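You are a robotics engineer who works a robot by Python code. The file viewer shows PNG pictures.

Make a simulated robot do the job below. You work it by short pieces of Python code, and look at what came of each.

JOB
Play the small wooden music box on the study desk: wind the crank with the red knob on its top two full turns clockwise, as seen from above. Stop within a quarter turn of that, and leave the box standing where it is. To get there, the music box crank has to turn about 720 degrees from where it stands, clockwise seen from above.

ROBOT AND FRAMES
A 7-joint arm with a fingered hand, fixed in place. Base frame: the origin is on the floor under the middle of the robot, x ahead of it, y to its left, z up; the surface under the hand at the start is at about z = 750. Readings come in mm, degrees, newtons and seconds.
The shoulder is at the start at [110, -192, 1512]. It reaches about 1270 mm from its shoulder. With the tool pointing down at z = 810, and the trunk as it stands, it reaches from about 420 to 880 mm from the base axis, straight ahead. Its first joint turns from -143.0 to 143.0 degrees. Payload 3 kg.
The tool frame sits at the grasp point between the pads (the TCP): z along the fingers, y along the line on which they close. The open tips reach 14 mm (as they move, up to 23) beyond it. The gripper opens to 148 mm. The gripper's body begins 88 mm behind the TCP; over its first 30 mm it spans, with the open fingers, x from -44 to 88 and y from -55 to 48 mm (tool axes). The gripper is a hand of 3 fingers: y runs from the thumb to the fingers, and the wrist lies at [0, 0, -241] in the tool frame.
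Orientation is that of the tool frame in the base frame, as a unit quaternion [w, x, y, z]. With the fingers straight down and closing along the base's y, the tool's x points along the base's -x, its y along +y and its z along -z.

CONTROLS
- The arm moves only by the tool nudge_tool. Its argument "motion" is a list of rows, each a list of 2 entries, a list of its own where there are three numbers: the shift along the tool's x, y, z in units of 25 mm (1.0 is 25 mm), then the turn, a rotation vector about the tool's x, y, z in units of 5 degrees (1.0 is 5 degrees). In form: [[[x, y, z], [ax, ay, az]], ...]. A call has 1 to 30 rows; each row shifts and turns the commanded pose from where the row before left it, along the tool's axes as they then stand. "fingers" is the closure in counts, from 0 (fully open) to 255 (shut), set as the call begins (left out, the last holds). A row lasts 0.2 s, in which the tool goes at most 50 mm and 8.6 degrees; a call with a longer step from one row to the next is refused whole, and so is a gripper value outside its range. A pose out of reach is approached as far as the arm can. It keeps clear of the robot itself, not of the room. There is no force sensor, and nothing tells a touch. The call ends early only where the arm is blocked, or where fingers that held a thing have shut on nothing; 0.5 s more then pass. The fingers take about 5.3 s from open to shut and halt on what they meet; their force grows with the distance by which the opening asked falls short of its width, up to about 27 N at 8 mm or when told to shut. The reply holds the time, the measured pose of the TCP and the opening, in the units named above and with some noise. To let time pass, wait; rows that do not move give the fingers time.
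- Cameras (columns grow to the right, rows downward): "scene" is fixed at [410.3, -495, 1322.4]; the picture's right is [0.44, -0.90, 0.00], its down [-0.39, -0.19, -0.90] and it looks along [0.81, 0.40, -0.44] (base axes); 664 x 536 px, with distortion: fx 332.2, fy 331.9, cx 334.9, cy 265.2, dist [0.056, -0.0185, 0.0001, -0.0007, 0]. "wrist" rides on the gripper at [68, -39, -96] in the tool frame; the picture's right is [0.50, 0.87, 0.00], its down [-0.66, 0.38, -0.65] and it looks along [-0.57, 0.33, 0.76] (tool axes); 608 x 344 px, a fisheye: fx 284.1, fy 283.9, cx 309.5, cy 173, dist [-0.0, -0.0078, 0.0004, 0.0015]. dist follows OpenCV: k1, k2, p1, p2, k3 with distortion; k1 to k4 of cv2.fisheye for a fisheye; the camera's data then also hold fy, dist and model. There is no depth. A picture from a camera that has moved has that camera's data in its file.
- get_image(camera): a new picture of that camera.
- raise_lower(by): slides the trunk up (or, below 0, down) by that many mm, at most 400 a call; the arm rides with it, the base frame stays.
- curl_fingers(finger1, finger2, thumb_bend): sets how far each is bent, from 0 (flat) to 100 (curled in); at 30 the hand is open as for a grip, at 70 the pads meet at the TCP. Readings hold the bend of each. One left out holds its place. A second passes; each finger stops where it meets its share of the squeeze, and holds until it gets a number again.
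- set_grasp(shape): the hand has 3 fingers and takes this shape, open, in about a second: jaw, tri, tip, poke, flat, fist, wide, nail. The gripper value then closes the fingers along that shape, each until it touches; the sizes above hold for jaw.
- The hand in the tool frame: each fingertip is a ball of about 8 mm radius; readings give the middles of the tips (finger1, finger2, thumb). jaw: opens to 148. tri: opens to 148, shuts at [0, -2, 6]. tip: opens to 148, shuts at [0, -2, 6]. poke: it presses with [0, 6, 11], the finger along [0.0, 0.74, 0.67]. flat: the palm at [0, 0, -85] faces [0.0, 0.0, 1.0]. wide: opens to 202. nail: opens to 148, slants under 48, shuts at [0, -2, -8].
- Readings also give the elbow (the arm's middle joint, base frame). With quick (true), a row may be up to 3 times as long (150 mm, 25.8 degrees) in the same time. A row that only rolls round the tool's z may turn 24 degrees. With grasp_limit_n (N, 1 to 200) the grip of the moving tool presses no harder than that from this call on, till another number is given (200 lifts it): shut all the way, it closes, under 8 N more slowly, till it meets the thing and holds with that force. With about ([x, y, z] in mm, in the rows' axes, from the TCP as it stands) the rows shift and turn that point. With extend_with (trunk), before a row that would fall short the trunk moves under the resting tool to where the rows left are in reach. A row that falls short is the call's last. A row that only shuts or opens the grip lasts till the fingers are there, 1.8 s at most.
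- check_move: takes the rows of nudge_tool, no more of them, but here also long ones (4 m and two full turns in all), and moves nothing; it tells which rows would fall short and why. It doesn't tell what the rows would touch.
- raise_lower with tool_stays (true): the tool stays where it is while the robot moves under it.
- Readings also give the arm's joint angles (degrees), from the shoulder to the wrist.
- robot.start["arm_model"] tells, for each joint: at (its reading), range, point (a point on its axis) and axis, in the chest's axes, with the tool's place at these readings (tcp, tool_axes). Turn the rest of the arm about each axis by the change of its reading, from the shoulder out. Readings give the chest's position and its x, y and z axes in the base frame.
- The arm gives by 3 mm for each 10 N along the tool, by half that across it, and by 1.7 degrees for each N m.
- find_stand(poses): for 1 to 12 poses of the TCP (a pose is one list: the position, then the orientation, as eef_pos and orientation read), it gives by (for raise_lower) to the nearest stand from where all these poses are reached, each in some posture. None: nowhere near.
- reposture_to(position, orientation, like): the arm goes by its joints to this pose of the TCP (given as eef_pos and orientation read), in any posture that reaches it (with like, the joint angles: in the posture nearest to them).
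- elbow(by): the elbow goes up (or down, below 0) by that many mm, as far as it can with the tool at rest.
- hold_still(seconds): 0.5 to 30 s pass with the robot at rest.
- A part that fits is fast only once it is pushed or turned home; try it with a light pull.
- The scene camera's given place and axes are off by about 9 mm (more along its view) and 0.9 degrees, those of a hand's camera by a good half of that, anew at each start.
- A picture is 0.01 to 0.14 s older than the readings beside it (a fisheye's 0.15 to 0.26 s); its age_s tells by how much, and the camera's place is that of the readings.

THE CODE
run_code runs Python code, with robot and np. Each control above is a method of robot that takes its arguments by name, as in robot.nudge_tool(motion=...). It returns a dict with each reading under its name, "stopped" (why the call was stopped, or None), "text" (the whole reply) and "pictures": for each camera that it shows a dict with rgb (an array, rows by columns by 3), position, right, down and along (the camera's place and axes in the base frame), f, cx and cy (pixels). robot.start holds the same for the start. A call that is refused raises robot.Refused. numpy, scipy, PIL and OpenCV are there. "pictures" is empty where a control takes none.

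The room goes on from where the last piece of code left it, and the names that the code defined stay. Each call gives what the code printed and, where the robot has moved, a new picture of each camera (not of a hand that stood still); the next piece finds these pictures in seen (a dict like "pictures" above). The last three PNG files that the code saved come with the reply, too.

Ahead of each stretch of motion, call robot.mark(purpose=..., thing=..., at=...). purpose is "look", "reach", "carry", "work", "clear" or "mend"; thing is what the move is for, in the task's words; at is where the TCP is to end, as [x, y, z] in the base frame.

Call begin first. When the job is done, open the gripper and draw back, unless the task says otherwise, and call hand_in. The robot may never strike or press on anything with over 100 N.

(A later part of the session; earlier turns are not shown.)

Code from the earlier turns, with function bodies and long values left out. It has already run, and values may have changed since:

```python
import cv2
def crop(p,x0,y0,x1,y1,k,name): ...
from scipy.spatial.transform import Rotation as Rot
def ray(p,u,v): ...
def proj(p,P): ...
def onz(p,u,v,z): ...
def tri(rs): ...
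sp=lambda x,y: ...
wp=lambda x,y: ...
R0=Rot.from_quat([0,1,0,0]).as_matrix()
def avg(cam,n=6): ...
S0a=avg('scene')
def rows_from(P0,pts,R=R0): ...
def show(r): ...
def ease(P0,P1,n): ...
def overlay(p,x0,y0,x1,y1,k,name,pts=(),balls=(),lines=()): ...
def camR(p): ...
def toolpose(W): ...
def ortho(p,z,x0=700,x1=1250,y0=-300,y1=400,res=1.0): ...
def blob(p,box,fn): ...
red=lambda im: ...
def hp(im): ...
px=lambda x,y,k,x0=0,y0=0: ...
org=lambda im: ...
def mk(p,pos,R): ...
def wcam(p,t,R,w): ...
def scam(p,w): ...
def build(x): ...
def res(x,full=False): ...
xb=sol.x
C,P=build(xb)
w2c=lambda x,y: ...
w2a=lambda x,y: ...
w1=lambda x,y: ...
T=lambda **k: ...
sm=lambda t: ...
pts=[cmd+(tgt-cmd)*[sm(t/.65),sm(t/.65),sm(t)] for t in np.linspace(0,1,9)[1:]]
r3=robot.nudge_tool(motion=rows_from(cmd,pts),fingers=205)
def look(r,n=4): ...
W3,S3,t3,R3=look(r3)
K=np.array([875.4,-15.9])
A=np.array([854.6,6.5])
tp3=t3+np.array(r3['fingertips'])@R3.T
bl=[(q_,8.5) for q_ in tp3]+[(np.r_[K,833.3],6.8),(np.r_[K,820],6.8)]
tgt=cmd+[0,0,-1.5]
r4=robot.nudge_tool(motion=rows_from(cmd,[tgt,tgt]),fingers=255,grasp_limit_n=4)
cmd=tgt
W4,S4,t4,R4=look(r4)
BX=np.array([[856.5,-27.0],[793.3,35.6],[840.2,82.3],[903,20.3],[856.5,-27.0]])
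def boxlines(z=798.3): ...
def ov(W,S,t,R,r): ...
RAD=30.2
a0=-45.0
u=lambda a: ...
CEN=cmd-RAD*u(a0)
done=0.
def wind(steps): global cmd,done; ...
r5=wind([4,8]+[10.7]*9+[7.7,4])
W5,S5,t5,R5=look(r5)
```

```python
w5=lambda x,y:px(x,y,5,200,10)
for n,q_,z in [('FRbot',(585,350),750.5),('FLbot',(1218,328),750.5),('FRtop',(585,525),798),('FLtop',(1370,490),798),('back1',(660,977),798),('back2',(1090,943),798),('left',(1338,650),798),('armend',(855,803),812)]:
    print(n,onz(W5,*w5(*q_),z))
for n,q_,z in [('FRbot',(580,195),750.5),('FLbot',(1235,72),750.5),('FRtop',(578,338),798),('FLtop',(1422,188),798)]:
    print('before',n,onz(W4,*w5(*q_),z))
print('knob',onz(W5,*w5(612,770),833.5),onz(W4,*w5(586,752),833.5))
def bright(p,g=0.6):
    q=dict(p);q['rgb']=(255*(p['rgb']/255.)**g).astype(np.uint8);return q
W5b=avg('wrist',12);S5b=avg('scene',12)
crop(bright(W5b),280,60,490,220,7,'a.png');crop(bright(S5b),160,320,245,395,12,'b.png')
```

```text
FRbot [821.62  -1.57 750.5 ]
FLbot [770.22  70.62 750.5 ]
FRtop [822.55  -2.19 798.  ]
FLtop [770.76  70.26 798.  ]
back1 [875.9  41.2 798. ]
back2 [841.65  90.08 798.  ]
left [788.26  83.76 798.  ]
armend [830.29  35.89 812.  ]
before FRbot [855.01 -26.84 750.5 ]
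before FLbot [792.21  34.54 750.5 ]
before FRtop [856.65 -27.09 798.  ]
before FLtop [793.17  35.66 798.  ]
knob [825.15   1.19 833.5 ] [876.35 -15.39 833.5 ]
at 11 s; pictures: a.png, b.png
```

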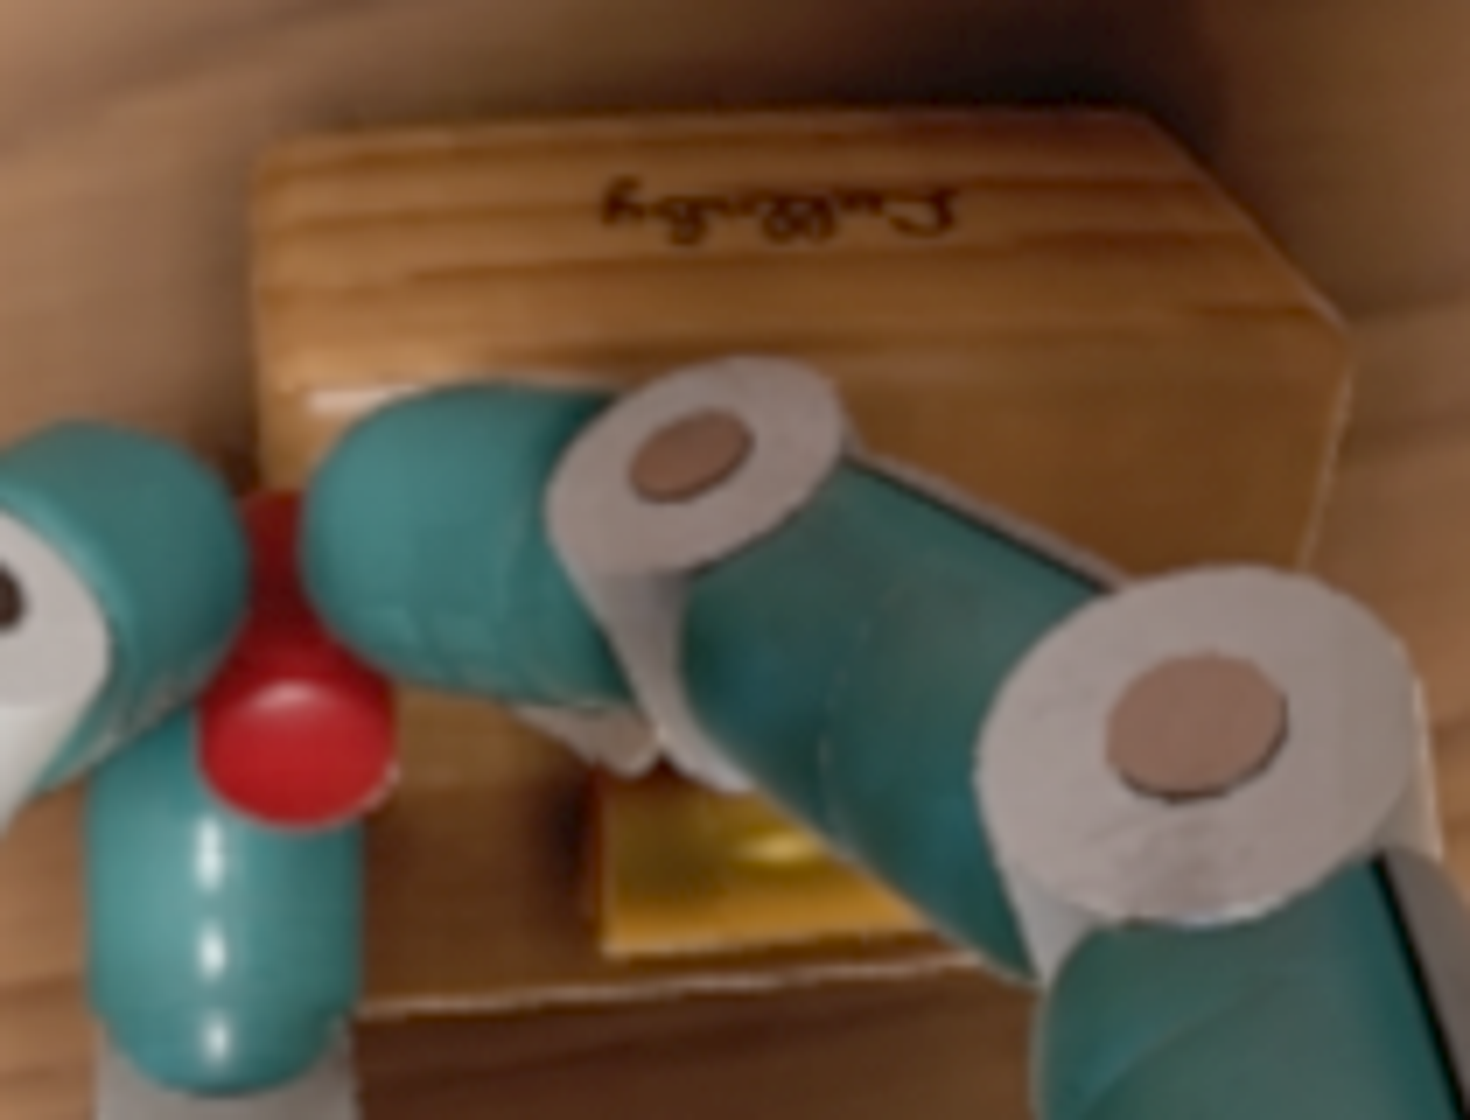

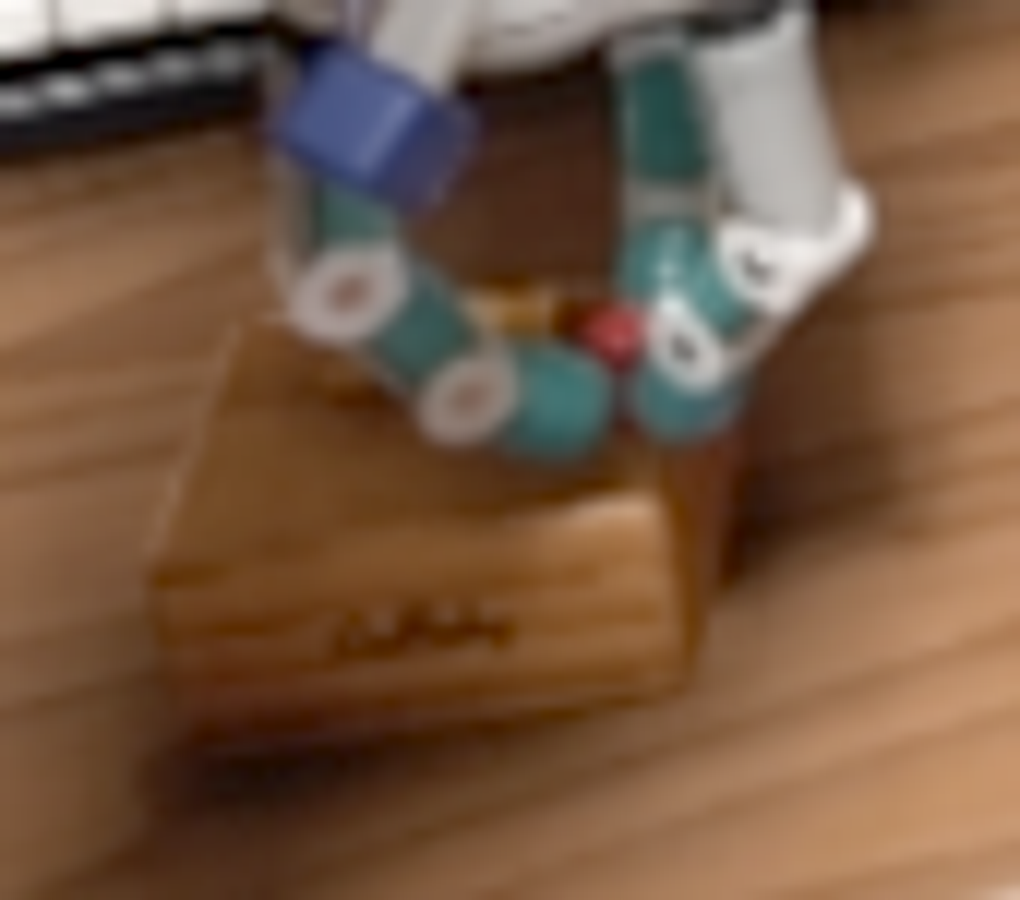

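```python
from scipy.optimize import minimize
rot2=lambda a:np.array([[np.cos(a),-np.sin(a)],[np.sin(a),np.cos(a)]])
ax_b=np.array([19.8,-11.2]);RC=30.2
def feet(kind):
    if kind=='corner': return np.array([[42,31],[42,-31],[-42,31],[-42,-31.]])
    return np.array([[x,y] for x in np.linspace(-37,37,6) for y in np.linspace(-27,27,5)])
def sim(path,hand,phi,th,tk,tc,kind='corner',lift=0):
    F=feet(kind);k0=path[0];h0=hand[0]
    fp=lambda k,ph,t:k-RC*np.array([np.cos(ph),np.sin(ph)])+(F-ax_b)@rot2(t).T
    out=[]
    for k,h in zip(path[1:],hand[1:]):
        f0=fp(k0,phi,th)
        kb_=ax_b+RC*np.array([np.cos(phi-th),np.sin(phi-th)])
        Aq=np.c_[np.ones(len(F)),F].T;N=np.clip(np.linalg.pinv(Aq)@np.r_[1-lift,-lift*kb_],0,None)
        sa=lambda v:np.sqrt(v*v+1e-8)
        E=lambda d:(N*np.sqrt(((fp(k,phi+d[0]/30,th+d[1]/30)-f0)**2).sum(1)+1e-5)).sum()+tk*sa(d[0]/30-(h-h0))+tc*sa((d[0]-d[1])/30)
        d=minimize(E,[0,0],method='Nelder-Mead',options=dict(xatol=1e-3,fatol=1e-5,initial_simplex=[[0,0],[-1,0],[0,-1]])).x/30
        phi+=d[0];th+=d[1];k0=k;h0=h
        out.append(np.r_[fp(k,phi,th).mean(0),np.degrees(th),np.degrees(phi)])
    return np.array(out)
an=np.linspace(0,120,61)
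path=np.array([CEN[:2]+RC*u(a0-a)[:2]+np.array([.3,3.5])*a/120 for a in an])
print('observed 823.5 53.2 -54.5 -91.5')
for t_ in(10,14,17,20,23,26,28,30):
    print(t_,'knob',sim(path,an*0,np.radians(-45),np.radians(-44.7),t_,0)[-1],'crank',sim(path,an*0,np.radians(-45),np.radians(-44.7),0,t_)[-1],'mix',sim(path,an*0,np.radians(-45),np.radians(-44.7),t_*.7,t_*.3)[-1])
```

```text
observed 823.5 53.2 -54.5 -91.5
10 knob [ 847.4    32.06  -43.75 -162.39] crank [ 847.73   33.58  -45.77 -159.77] mix [ 847.48   32.41  -44.22 -161.79]
14 knob [ 846.62   34.22  -43.74 -158.03] crank [ 844.74   44.68  -54.87 -136.19] mix [ 846.59   35.46  -44.91 -155.73]
17 knob [ 844.95   38.    -44.12 -150.13] crank [827.    53.79 -69.12 -87.  ] mix [ 842.94   43.62  -48.66 -137.96]
20 knob [ 833.53   51.44  -51.89 -112.93] crank [821.37  52.31 -72.75 -73.4 ] mix [821.2   53.64 -63.13 -80.45]
23 knob [817.42  51.28 -70.95 -66.84] crank [821.32  52.29 -72.78 -73.27] mix [818.41  53.   -63.41 -74.8 ]
26 knob [812.73  46.69 -76.55 -51.68] crank [821.3   52.28 -72.79 -73.23] mix [813.28  50.51 -65.94 -62.27]
28 knob [811.21  44.12 -79.24 -45.23] crank [821.3   52.28 -72.79 -73.22] mix [812.68  50.37 -65.23 -61.59]
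30 knob [811.1   44.13 -79.01 -45.16] crank [821.29  52.28 -72.8  -73.21] mix [812.07  50.22 -64.48 -60.91]
at 11 s; pictures: none, as the robot has not moved
```

```python
K5=np.array([825.15,1.2]);ph5=np.radians(-91.5);th5=np.radians(-54.5)
A5=K5-RC*u(-91.5)[:2];A0=np.array([854.4,6.0]);print(A5,A0-A5)
def plan(total,s0,s1,n=80):
    t=np.linspace(0,1,n+1);a=total*t
    return np.array([A5+(A0-A5)*sm((t_-s0)/(s1-s0))+RC*u(-91.5-a_)[:2] for t_,a_ in zip(t,a)]),-np.radians(a)
for name,args in dict(straight=(0,0,1,30),withroll=(30,0,1,30),late=(180,.5,1),spread=(220,0.1,1)).items():
    p_,h_=plan(*args)
    for tk,tc in((21,0),(14,6),(8,11),(0,17),(40,0),(28,6)):
        o=sim(p_,h_,ph5,th5,tk,tc)
        print(name,tk,tc,o[-1],'maxoff',np.linalg.norm(o[:,:2]-[848.2,27.8],axis=1).max().round(1))
```

```text
[825.94  31.39] [ 28.46 -25.39]
straight 21 0 [847.11  27.65 -42.54 -90.99] maxoff 35.9
straight 14 6 [842.45  27.46 -44.05 -81.02] maxoff 35.9
straight 8 11 [840.51  27.   -41.92 -78.83] maxoff 35.9
straight 0 17 [837.84  26.24 -38.94 -75.81] maxoff 35.9
straight 40 0 [847.3   27.63 -42.46 -91.4 ] maxoff 35.9
straight 28 6 [848.69  28.12 -46.9  -90.83] maxoff 35.9
withroll 21 0 [ 839.76   31.72  -46.15 -102.98] maxoff 35.9
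withroll 14 6 [834.06  32.78 -49.57 -89.54] maxoff 35.9
withroll 8 11 [832.28  32.65 -48.45 -86.98] maxoff 35.9
withroll 0 17 [829.89  32.35 -46.49 -83.88] maxoff 36.0
withroll 40 0 [ 847.29   27.67  -42.45 -121.36] maxoff 35.9
withroll 28 6 [ 840.89   32.1   -49.84 -102.4 ] maxoff 35.9
late 21 0 [ 847.33   27.62  -42.41 -271.5 ] maxoff 36.0
late 14 6 [ 850.77   28.05  -46.13 -267.67] maxoff 36.0
late 8 11 [ 868.48   35.49  -42.48 -227.69] maxoff 36.0
late 0 17 [ 869.43   64.74  -22.45 -159.37] maxoff 42.6
late 40 0 [ 847.34   27.62  -42.41 -271.5 ] maxoff 36.0
late 28 6 [ 849.05   28.1   -46.76 -271.4 ] maxoff 36.0
spread 21 0 [ 850.33   24.97  -41.56 -303.57] maxoff 36.0
spread 14 6 [ 860.77   21.38  -45.38 -284.78] maxoff 36.0
spread 8 11 [ 884.93   61.48  -18.73 -148.23] maxoff 49.8
spread 0 17 [861.4   77.81 -27.11 -89.07] maxoff 59.3
spread 40 0 [ 847.36   27.6   -42.4  -311.44] maxoff 36.0
spread 28 6 [ 851.86   25.78  -46.56 -304.41] maxoff 36.0
at 11 s; pictures: none, as the robot has not moved
```

```python
tgt=cmd+np.r_[A0-A5,0]
robot.mark(purpose="mend",thing="music box",at=tgt.tolist())
r6=robot.nudge_tool(motion=rows_from(cmd,[cmd]+ease(cmd,tgt,11)),fingers=255,grasp_limit_n=7);cmd=tgt;show(r6)
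W6,S6,t6,R6=look(r6);ov(bright(W6,.75),bright(S6,.75),t6,R6,r6)
```

```text
{'stopped': None, 'time_s': 13.8, 'eef_pos': [853.4, -27.5, 834.7], 'orientation': [-0.001, 0.0, 1.0, 0.0], 'width': 8.1, 'shape': 'jaw', 'bend': [68.0, 68.0, 69.0], 'fingertips': [[11.9, 5.0, 5.3], [-9.9, 8.4, 4.8], [-0.2, -8.5, 4.5]], 'joint angles': [27.8, 30.9, -27.7, -3.8, 2.4, -25.4, -63.0], 'elbow': [639.1, -133.1, 1235.5], "joints allow a turn about the tool's z of": [250.0, -110.0], 'trunk travel left (down, up)': [-559.0, 331.0], 'chest position': [3.8, -1.6, 1357.4]}
tcp by cam [852.86 -26.26 833.66] read [853.4, -27.5, 834.7] rot [0.06 0.07 0.03]
at 14 s; pictures: scene, wrist, a.png, b.png
```

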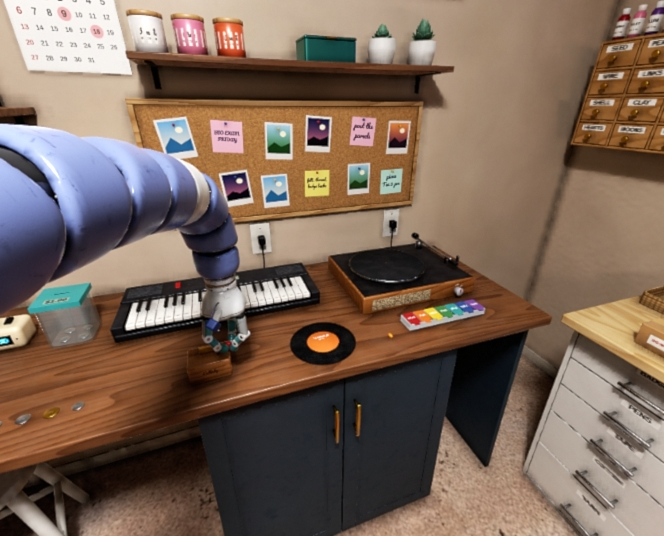

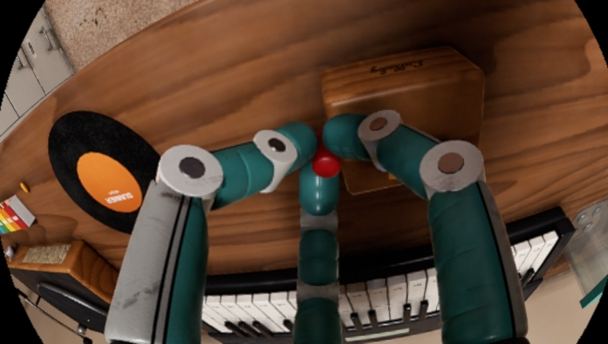

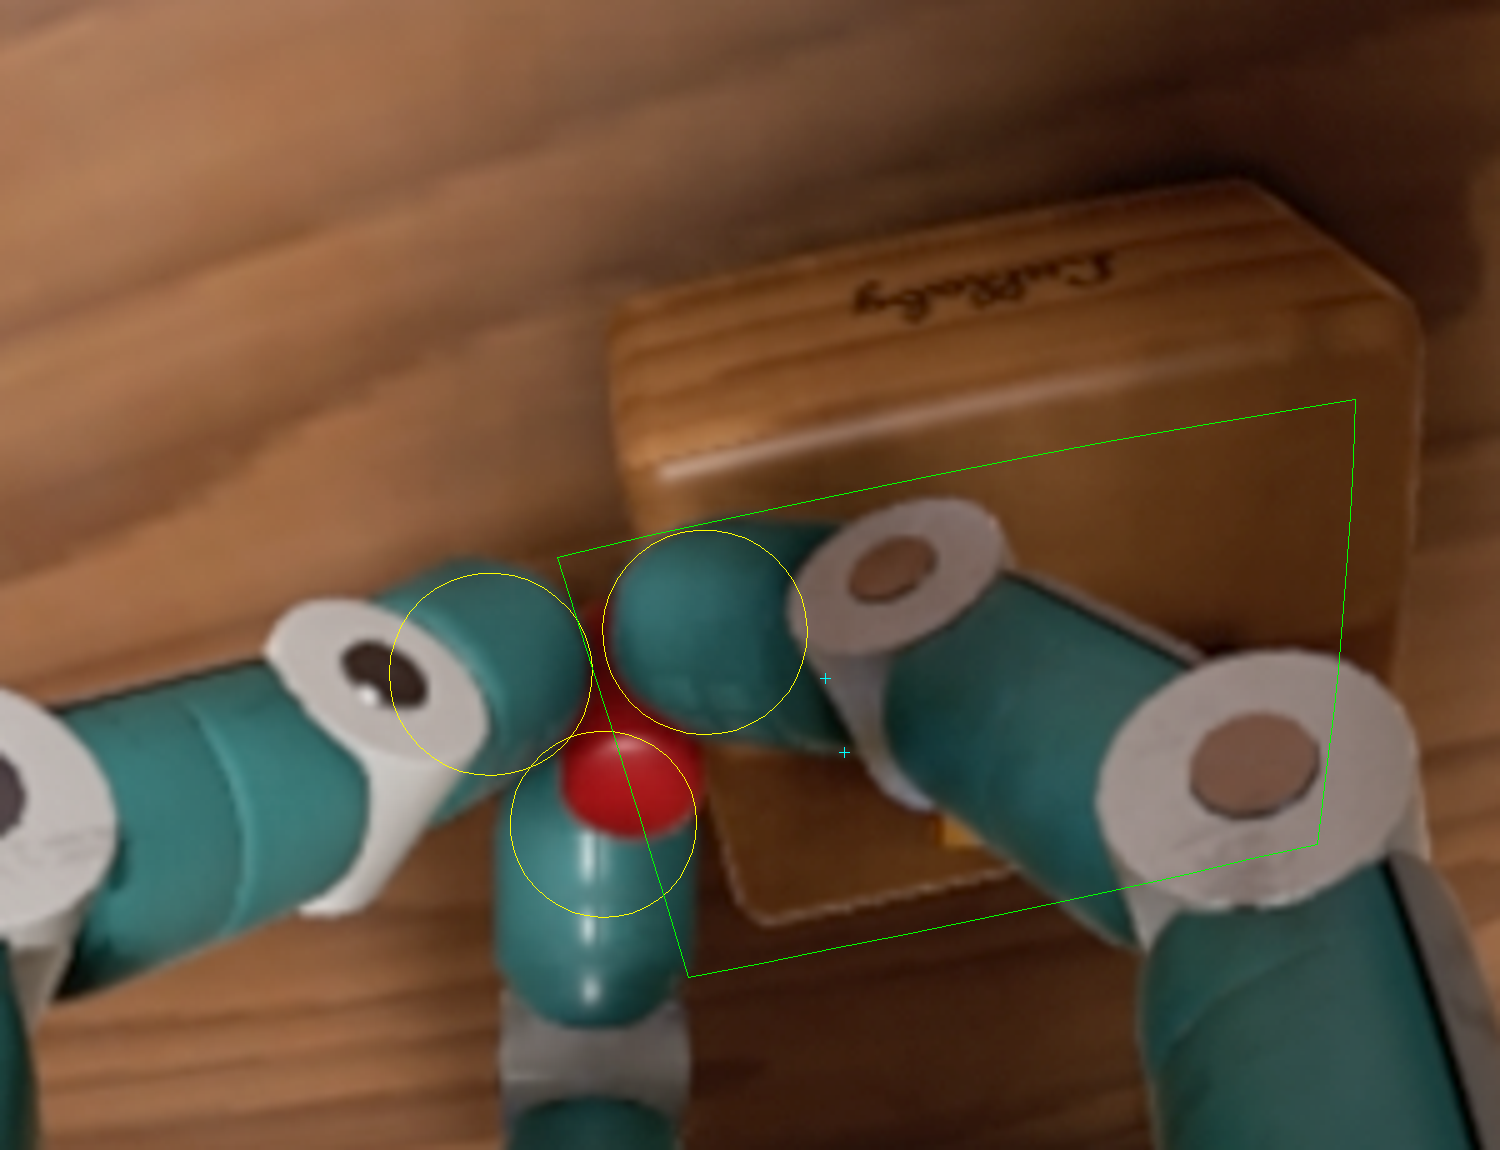

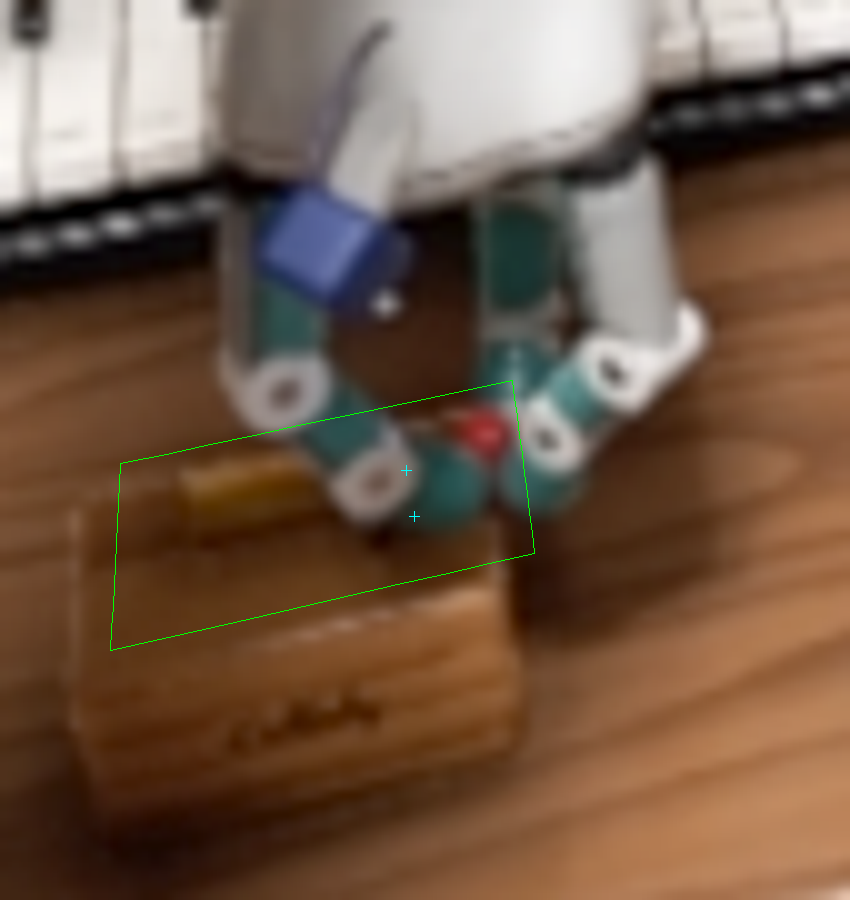

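```python
for n,q_,z in [('FRbot',(607,305),750.5),('FLbot',(1252,175),750.5),('FRtop',(622,468),798),('FLtop',(1424,312),798),('BR',(755,930),798),('back',(1000,877),798),('left',(1398,650),798)]:
    print(n,onz(W6,*w5(*q_),z))
K6=onz(W6,*w5(632,768),833.5);print('knob',K6,R6.T@(K6-t6))
def boxpose(FR,FL):
    FR=np.array(FR[:2]);FL=np.array(FL[:2]);th=np.arctan2(*(FR-FL)[::-1]);c=(FR+FL)/2+rot2(th)@[0,33.]
    return c,np.degrees(th),c+rot2(th)@ax_b
c6,th6,A6=boxpose(onz(W6,*w5(622,468),798),onz(W6,*w5(1424,312),798))
print(c6,th6,A6,np.linalg.norm(K6[:2]-A6),np.degrees(np.arctan2(*(K6[:2]-A6)[::-1])))
p2=np.linspace(K5,K6[:2],20)
for tk in(0,3,6,10,14,18,21):
  for tc in(0,3,6,10,13,16,19):
    if 14<=tk+tc<=23:
      print(tk,tc,sim(path[::2],an[::2]*0,np.radians(-45),np.radians(-44.7),tk,tc)[-1],sim(p2,np.zeros(20),ph5,th5,tk,tc)[-1])
```

```text
FRbot [843.99 -26.63 750.5 ]
FLbot [779.29  35.24 750.5 ]
FRtop [844.31 -26.54 798.  ]
FLtop [780.55  35.29 798.  ]
BR [891.56  23.04 798.  ]
back [867.94  45.63 798.  ]
left [812.46  67.1  798.  ]
knob [853.46 -21.6  833.5 ] [-0.33  5.28  0.69]
[835.4   28.06] -44.12049501151381 [841.82   6.24] 30.178333168993614 -67.32025802246247
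0 16 [827.09  53.79 -69.18 -87.13] [837.72  28.84 -38.96 -75.86]
0 19 [824.65  53.39 -70.61 -81.4 ] [837.73  28.84 -38.95 -75.87]
3 13 [ 833.08   53.33  -63.99 -102.46] [838.67  29.12 -40.04 -76.93]
3 16 [825.71  53.8  -67.94 -85.42] [838.68  29.13 -40.03 -76.95]
3 19 [819.95  52.16 -71.3  -71.7 ] [838.68  29.13 -40.02 -76.96]
6 10 [ 842.06   46.97  -54.37 -129.76] [839.59  29.38 -41.08 -77.95]
6 13 [824.55  53.81 -66.56 -84.25] [839.6   29.38 -41.06 -77.98]
6 16 [818.5   51.99 -69.67 -70.07] [839.6   29.38 -41.05 -78.  ]
10 6 [ 845.15   39.76  -47.   -146.88] [840.8   29.7  -42.48 -79.29]
10 10 [822.82  53.76 -64.69 -82.36] [840.8   29.69 -42.39 -79.34]
10 13 [816.61  51.7  -67.56 -67.91] [840.8   29.69 -42.39 -79.35]
14 0 [ 846.74   33.91  -43.74 -158.66] [841.08  29.86 -45.48 -77.62]
14 3 [ 844.66   39.63  -45.71 -146.89] [841.96  29.97 -43.77 -80.57]
14 6 [821.19  53.63 -63.24 -80.34] [841.99  29.97 -43.72 -80.68]
18 0 [ 844.13   39.59  -44.48 -146.69] [844.15  30.26 -43.87 -84.68]
18 3 [819.97  53.33 -63.88 -77.48] [843.23  30.23 -45.05 -82.08]
21 0 [826.66  53.94 -57.48 -95.1 ] [846.83  30.23 -42.5  -90.77]
at 14 s; pictures: none, as the robot has not moved
```

```python
about=R6.T@(np.r_[A6,t6[2]]-t6);about[2]=0;print(about)
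yaw=0.
Rcmd=lambda y:R0@Rot.from_euler('z',y,degrees=True).as_matrix()
def roll(steps,about,purpose='work',**kw):
    global cmd,yaw
    piv=cmd+Rcmd(yaw)@about;y2=yaw+sum(steps);end=piv-Rcmd(y2)@about
    robot.mark(purpose=purpose,thing="music box crank",at=end.tolist())
    r=robot.nudge_tool(motion=[[[0,0,0],[0,0,a/5]] for a in steps],about=about.tolist(),**kw);show(r)
    cmd,yaw=end,y2;print('cmd',cmd,yaw);return r
r7=roll([3,6]+[8.4]*5+[6,3],about)
def ov(W,S,t,R,r):
    tp_=t+np.array(r['fingertips'])@R.T
    overlay(bright(W,.75),150,0,500,240,4,'a.png',[],[],boxlines())
    overlay(bright(S,.75),170,300,265,390,9,'b.png',[],[],boxlines())
W7,S7,t7,R7=look(r7);ov(W7,S7,t7,R7,r7)
```

```text
[11.29 33.13  0.  ]
{'stopped': None, 'time_s': 16.2, 'eef_pos': [819.2, -18.9, 833.9], 'orientation': [0.0, 0.5, 0.866, 0.003], 'width': 7.7, 'shape': 'jaw', 'bend': [68.0, 67.0, 69.0], 'fingertips': [[11.2, 5.1, 5.0], [-10.8, 6.8, 4.5], [-0.2, -8.5, 4.5]], 'joint angles': [29.8, 34.9, -32.1, -8.1, 14.5, -21.5, -2.7], 'elbow': [622.3, -118.5, 1270.6], "joints allow a turn about the tool's z of": [180.0, -170.0], 'trunk travel left (down, up)': [-559.0, 331.0], 'chest position': [3.7, -1.5, 1357.7]}
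cmd [819.   -20.97 832.5 ] 60.0
tcp by cam [818.91 -19.11 832.75] read [819.2, -18.9, 833.9] rot [  0.13  -0.03 -60.16]
at 16 s; pictures: scene, wrist, a.png, b.png
```

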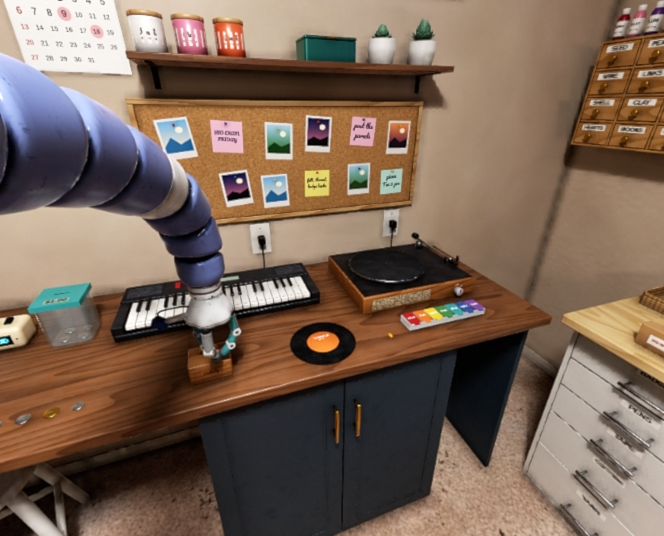

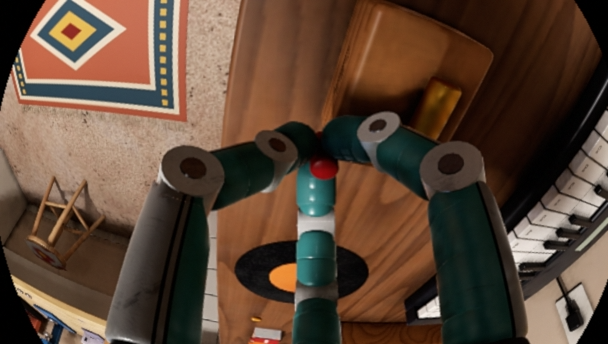

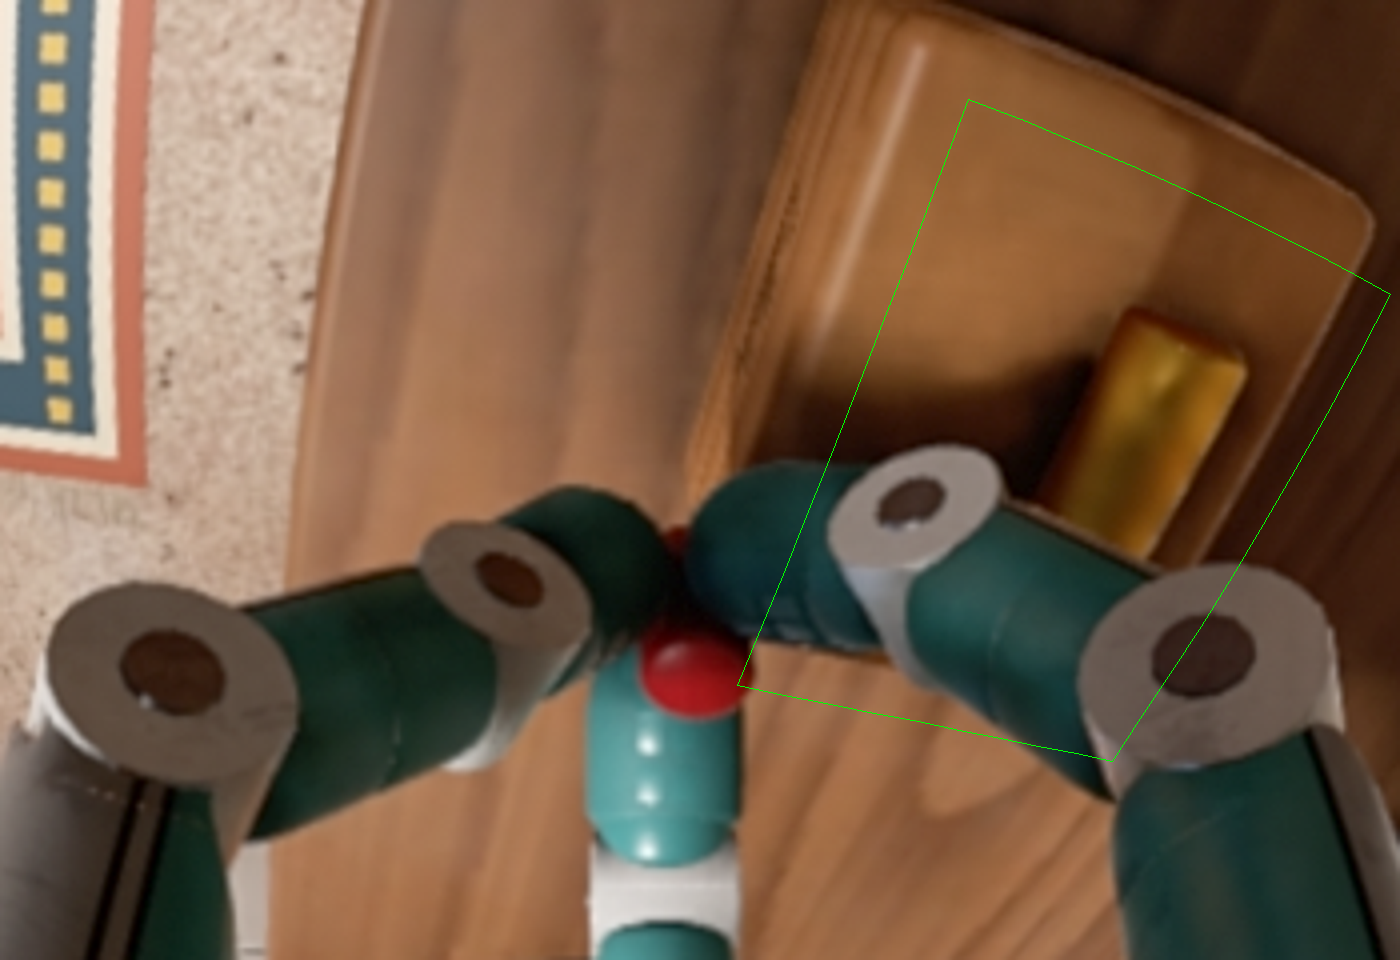

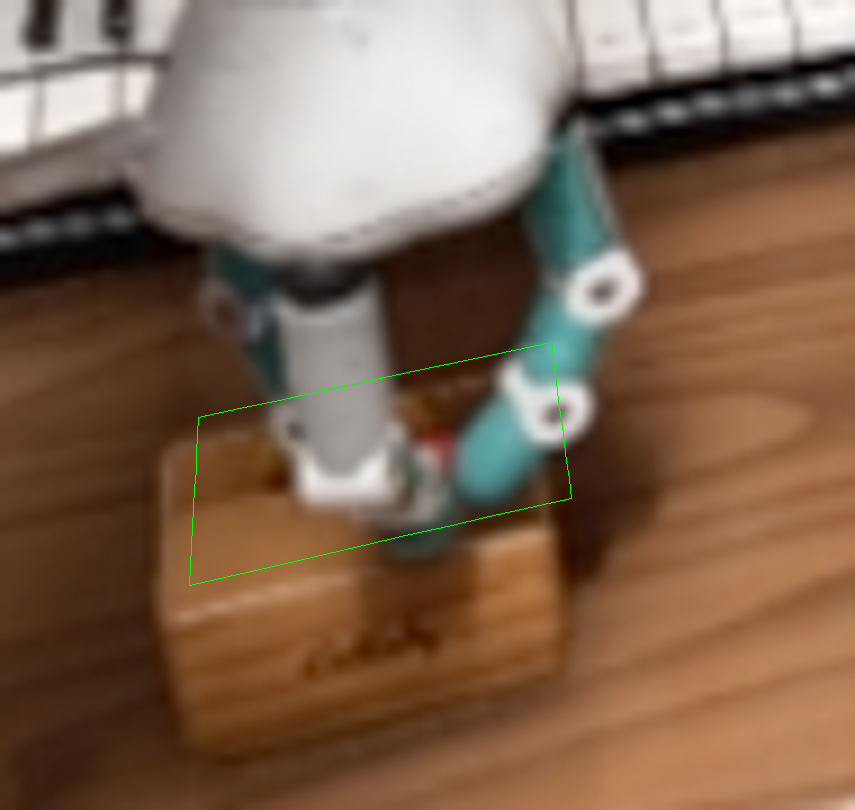

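```python
def rows_pose(poses):
    p,y=cmd.copy(),yaw;out=[]
    for q_,y2 in poses:
        out.append([list(map(float,Rcmd(y).T@(q_-p)/25)),[0,0,float(y2-y)/5]]);p,y=q_,y2
    return out
def arc(steps,about):
    piv=cmd+Rcmd(yaw)@about
    return [(piv-Rcmd(yaw+a)@about,yaw+a) for a in np.cumsum(steps)]
w7=lambda x,y:px(x,y,4,150,0)
print('BL',onz(W7,*w7(1385,207),798),'knob',R7.T@(onz(W7,*w7(697,660),833.5)-t7))
st=[3,6]+[8.4]*17+[6,3]
c=robot.check_move(motion=rows_pose(arc(st,about)))['text'];print(c)
if c.startswith('every'):
    r8=roll(st,about);W8,S8,t8,R8=look(r8);ov(W8,S8,t8,R8,r8)
```

```text
BL [827.52  84.45 798.  ] knob [-0.86  4.5  -0.17]
every row is in reach
fingertips at the last pose, as now bent (base frame): [[861.0, 27.0, 829.0], [843.0, 40.0, 829.0], [861.0, 44.0, 829.0]]
{'stopped': None, 'time_s': 21.0, 'eef_pos': [854.1, 37.7, 834.0], 'orientation': [0.0, 0.938, -0.348, -0.001], 'width': 7.5, 'shape': 'jaw', 'bend': [68.0, 67.0, 69.0], 'fingertips': [[11.2, 6.8, 4.9], [-11.1, 7.3, 5.5], [-0.2, -8.5, 4.5]], 'joint angles': [13.1, 32.3, -21.5, -6.1, 4.8, -23.5, 158.9], 'elbow': [650.9, -64.6, 1253.9], "joints allow a turn about the tool's z of": [20.0, -330.0], 'trunk travel left (down, up)': [-559.0, 331.0], 'chest position': [3.9, -0.8, 1359.2]}
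cmd [855.14  37.84 832.5 ] 220.8
tcp by cam [854.47  39.4  833.23] read [854.1, 37.7, 834.0] rot [  0.19   0.16 139.13]
at 21 s; pictures: scene, wrist, a.png, b.png
```

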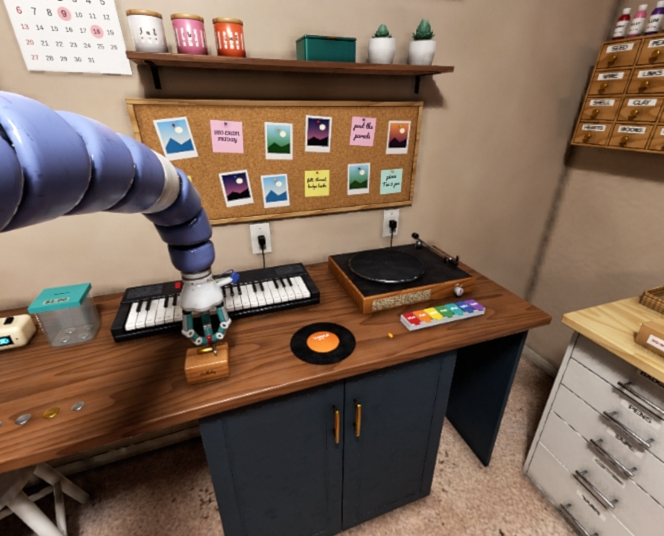

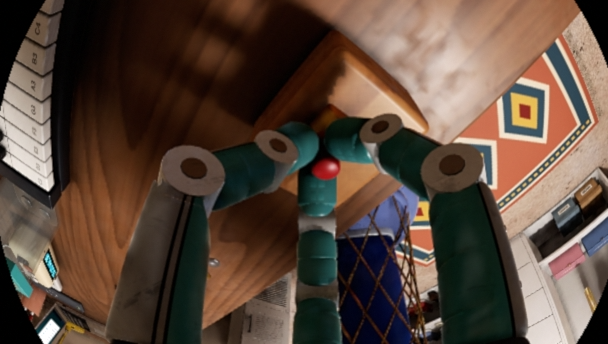

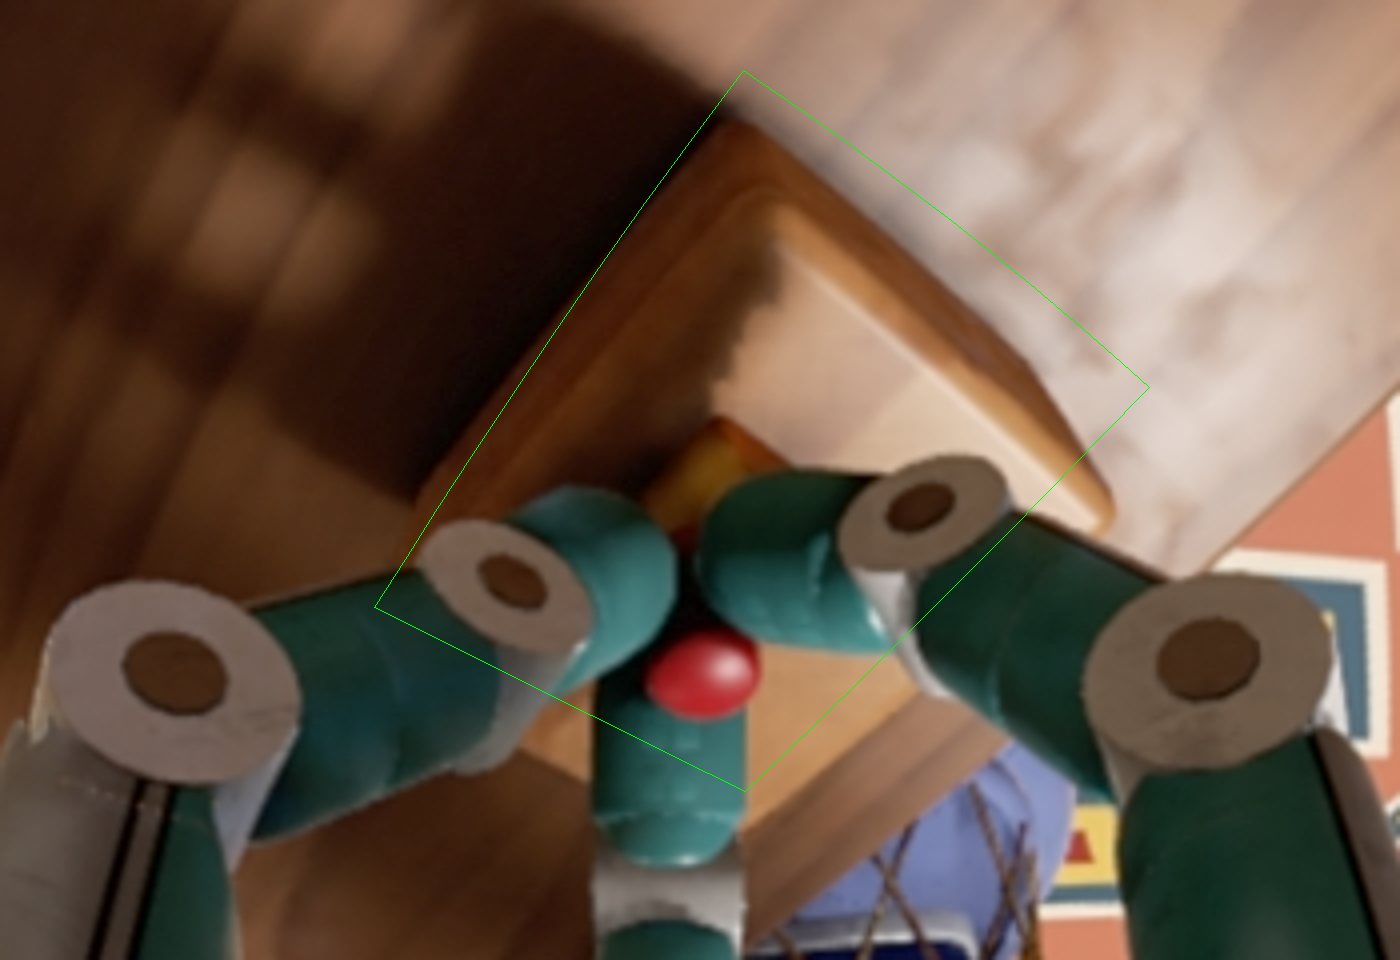

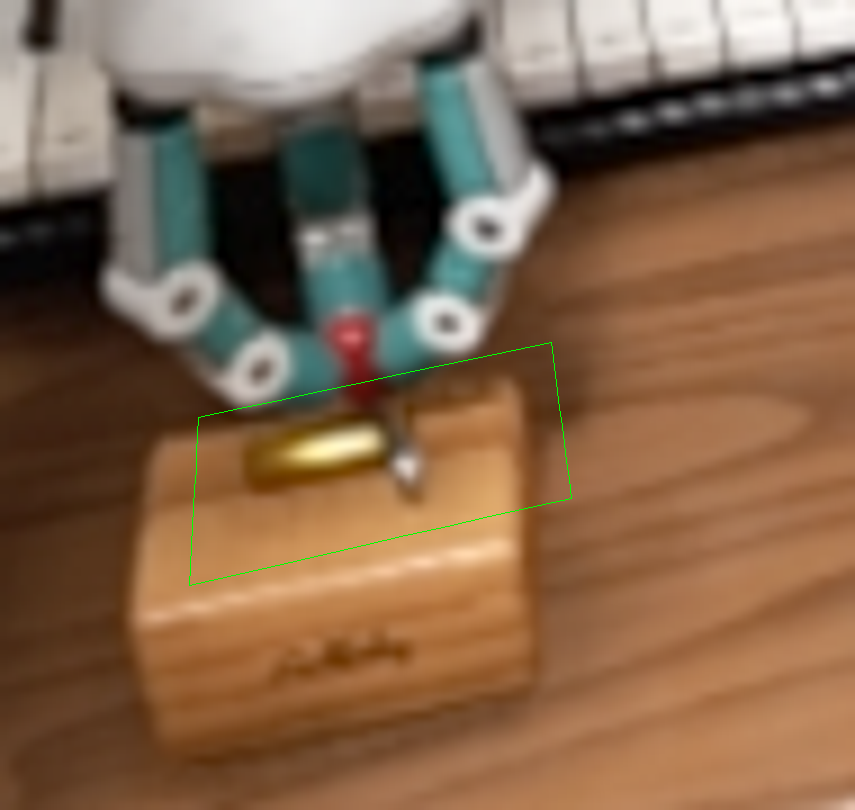

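```python
c0=np.array([848.2,27.8]);th0=-44.7
gx,gz=np.meshgrid(np.linspace(-47,47,48),np.linspace(751,796,24))
def facepts(c,th):
    xy=np.stack([gx.ravel(),np.full(gx.size,-33.3)],1)@rot2(np.radians(th)).T+c
    return np.c_[xy,gz.ravel()]
from scipy.ndimage import map_coordinates
def feat(p,sg):
    g=np.log(cv2.cvtColor(p['rgb'],cv2.COLOR_RGB2GRAY).astype(np.float32)+5);return cv2.GaussianBlur(g,(0,0),sg)-cv2.GaussianBlur(g,(0,0),3)
def samp(F,x): uv=proj(C['S'],facepts(x[:2],x[2]));v=map_coordinates(F,[uv[:,1],uv[:,0]],order=1);v=v-v.mean();return v/np.linalg.norm(v)
ref=samp(feat(S0a,.6),np.r_[c0,th0])
def boxfit(S):
    F=feat(S,.6);f=lambda x:-samp(F,x)@ref
    g=sorted(((f(np.r_[c0+[dx,dy],th0+dt]),dx,dy,dt) for dx in range(-36,25,4) for dy in range(-28,37,4) for dt in(-10,-5,0,5,10)))[:3]
    b=min((minimize(f,np.r_[c0+q_[1:3],th0+q_[3]],method='Nelder-Mead',options=dict(initial_simplex=np.r_[c0+q_[1:3],th0+q_[3]]+np.r_[np.zeros((1,3)),2*np.eye(3)])) for q_ in g),key=lambda r:r.fun)
    return b.x,b.x[:2]+rot2(np.radians(b.x[2]))@ax_b,-b.fun
for S_ in(S4,S5,S6,S7,S8): print(boxfit(S_))
K8=onz(W8,*w7(704,662),833.5);print('knob',K8,R8.T@(K8-t8))
print('BLbot',onz(W8,*w7(733,112),750.5),'BRbot',onz(W8,*w7(413,500),750.5),'FLtop',onz(W8,*w7(1122,515),798))
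A8=boxfit(S8)[1];print(np.linalg.norm(K8[:2]-A8),np.degrees(np.arctan2(*(K8[:2]-A8)[::-1])))
```

```text
(array([848.84,  27.27, -45.3 ]), array([854.81,   5.32]), np.float64(0.9405721426010132))
(array([825.23,  50.6 , -55.88]), array([827.06,  27.93]), np.float64(0.7314394116401672))
(array([836.48,  26.83, -45.56]), array([842.35,   4.86]), np.float64(0.8180847764015198))
(array([837.22,  25.09, -45.58]), array([843.08,   3.11]), np.float64(0.7954977750778198))
(array([832.83,  29.65, -47.59]), array([837.92,   7.48]), np.float64(0.9366064071655273))
knob [850.04  35.05 833.5 ] [-0.92  5.42  0.13]
BLbot [888.21  20.29 750.5 ] BRbot [830.08  87.93 750.5 ] FLtop [836.55 -24.08 798.  ]
30.12350193518098 66.27121111016912
at 21 s; pictures: none, as the robot has not moved
```

```python
def rewind(off,y1):
    global cmd,yaw
    tgt=cmd+Rcmd(yaw)@np.array(off,float)
    poses=[(cmd,yaw),((cmd+tgt)/2,yaw-3),(tgt,yaw-11)]
    rest=yaw-11-y1-16-16-7;n=int(np.ceil(rest/23.5))
    for a in np.cumsum([16]+[rest/n]*n+[16,7]): poses.append((tgt,yaw-11-a))
    rows=rows_pose(poses);c=robot.check_move(motion=rows)['text'];assert c.startswith('every'),c
    robot.mark(purpose="reach",thing="red knob of the music box crank",at=tgt.tolist())
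    r=robot.nudge_tool(motion=rows,fingers=203);show(r);cmd,yaw=tgt,y1;print(cmd,yaw);return r
r9=rewind([-0.5,5.2,0],-15.)
W9,S9,t9,R9=look(r9);ov(W9,S9,t9,R9,r9);print(boxfit(S9))
tp_=t9+np.array(r9['fingertips'])@R9.T
overlay(W9,230,90,430,240,7,'c.png',[],[(q_,8.5) for q_ in tp_]+[(np.r_[t9[:2],833.5],6),(np.r_[t9[:2],819],6)])
```

```text
{'stopped': None, 'time_s': 25.4, 'eef_pos': [850.0, 33.2, 833.8], 'orientation': [-0.003, -0.13, 0.992, 0.001], 'width': 31.5, 'shape': 'jaw', 'bend': [62.0, 62.0, 62.0], 'fingertips': [[20.7, 11.4, 5.3], [-20.2, 11.8, 6.3], [0.2, -21.7, 5.0]], 'joint angles': [20.2, 29.0, -25.1, -1.6, -2.3, -27.2, -74.5], 'elbow': [636.1, -87.1, 1215.3], "joints allow a turn about the tool's z of": [250.0, -90.0], 'trunk travel left (down, up)': [-559.0, 331.0], 'chest position': [2.5, -1.0, 1361.0]}
[851.36  34.23 832.5 ] -15.0
tcp by cam [851.09  34.18 833.16] read [850.0, 33.2, 833.8] rot [ 0.1   0.4  14.81]
(array([832.77,  29.75, -47.19]), array([838.01,   7.61]), np.float64(0.9168820381164551))
at 25 s; pictures: scene, wrist, a.png, b.png, c.png
```

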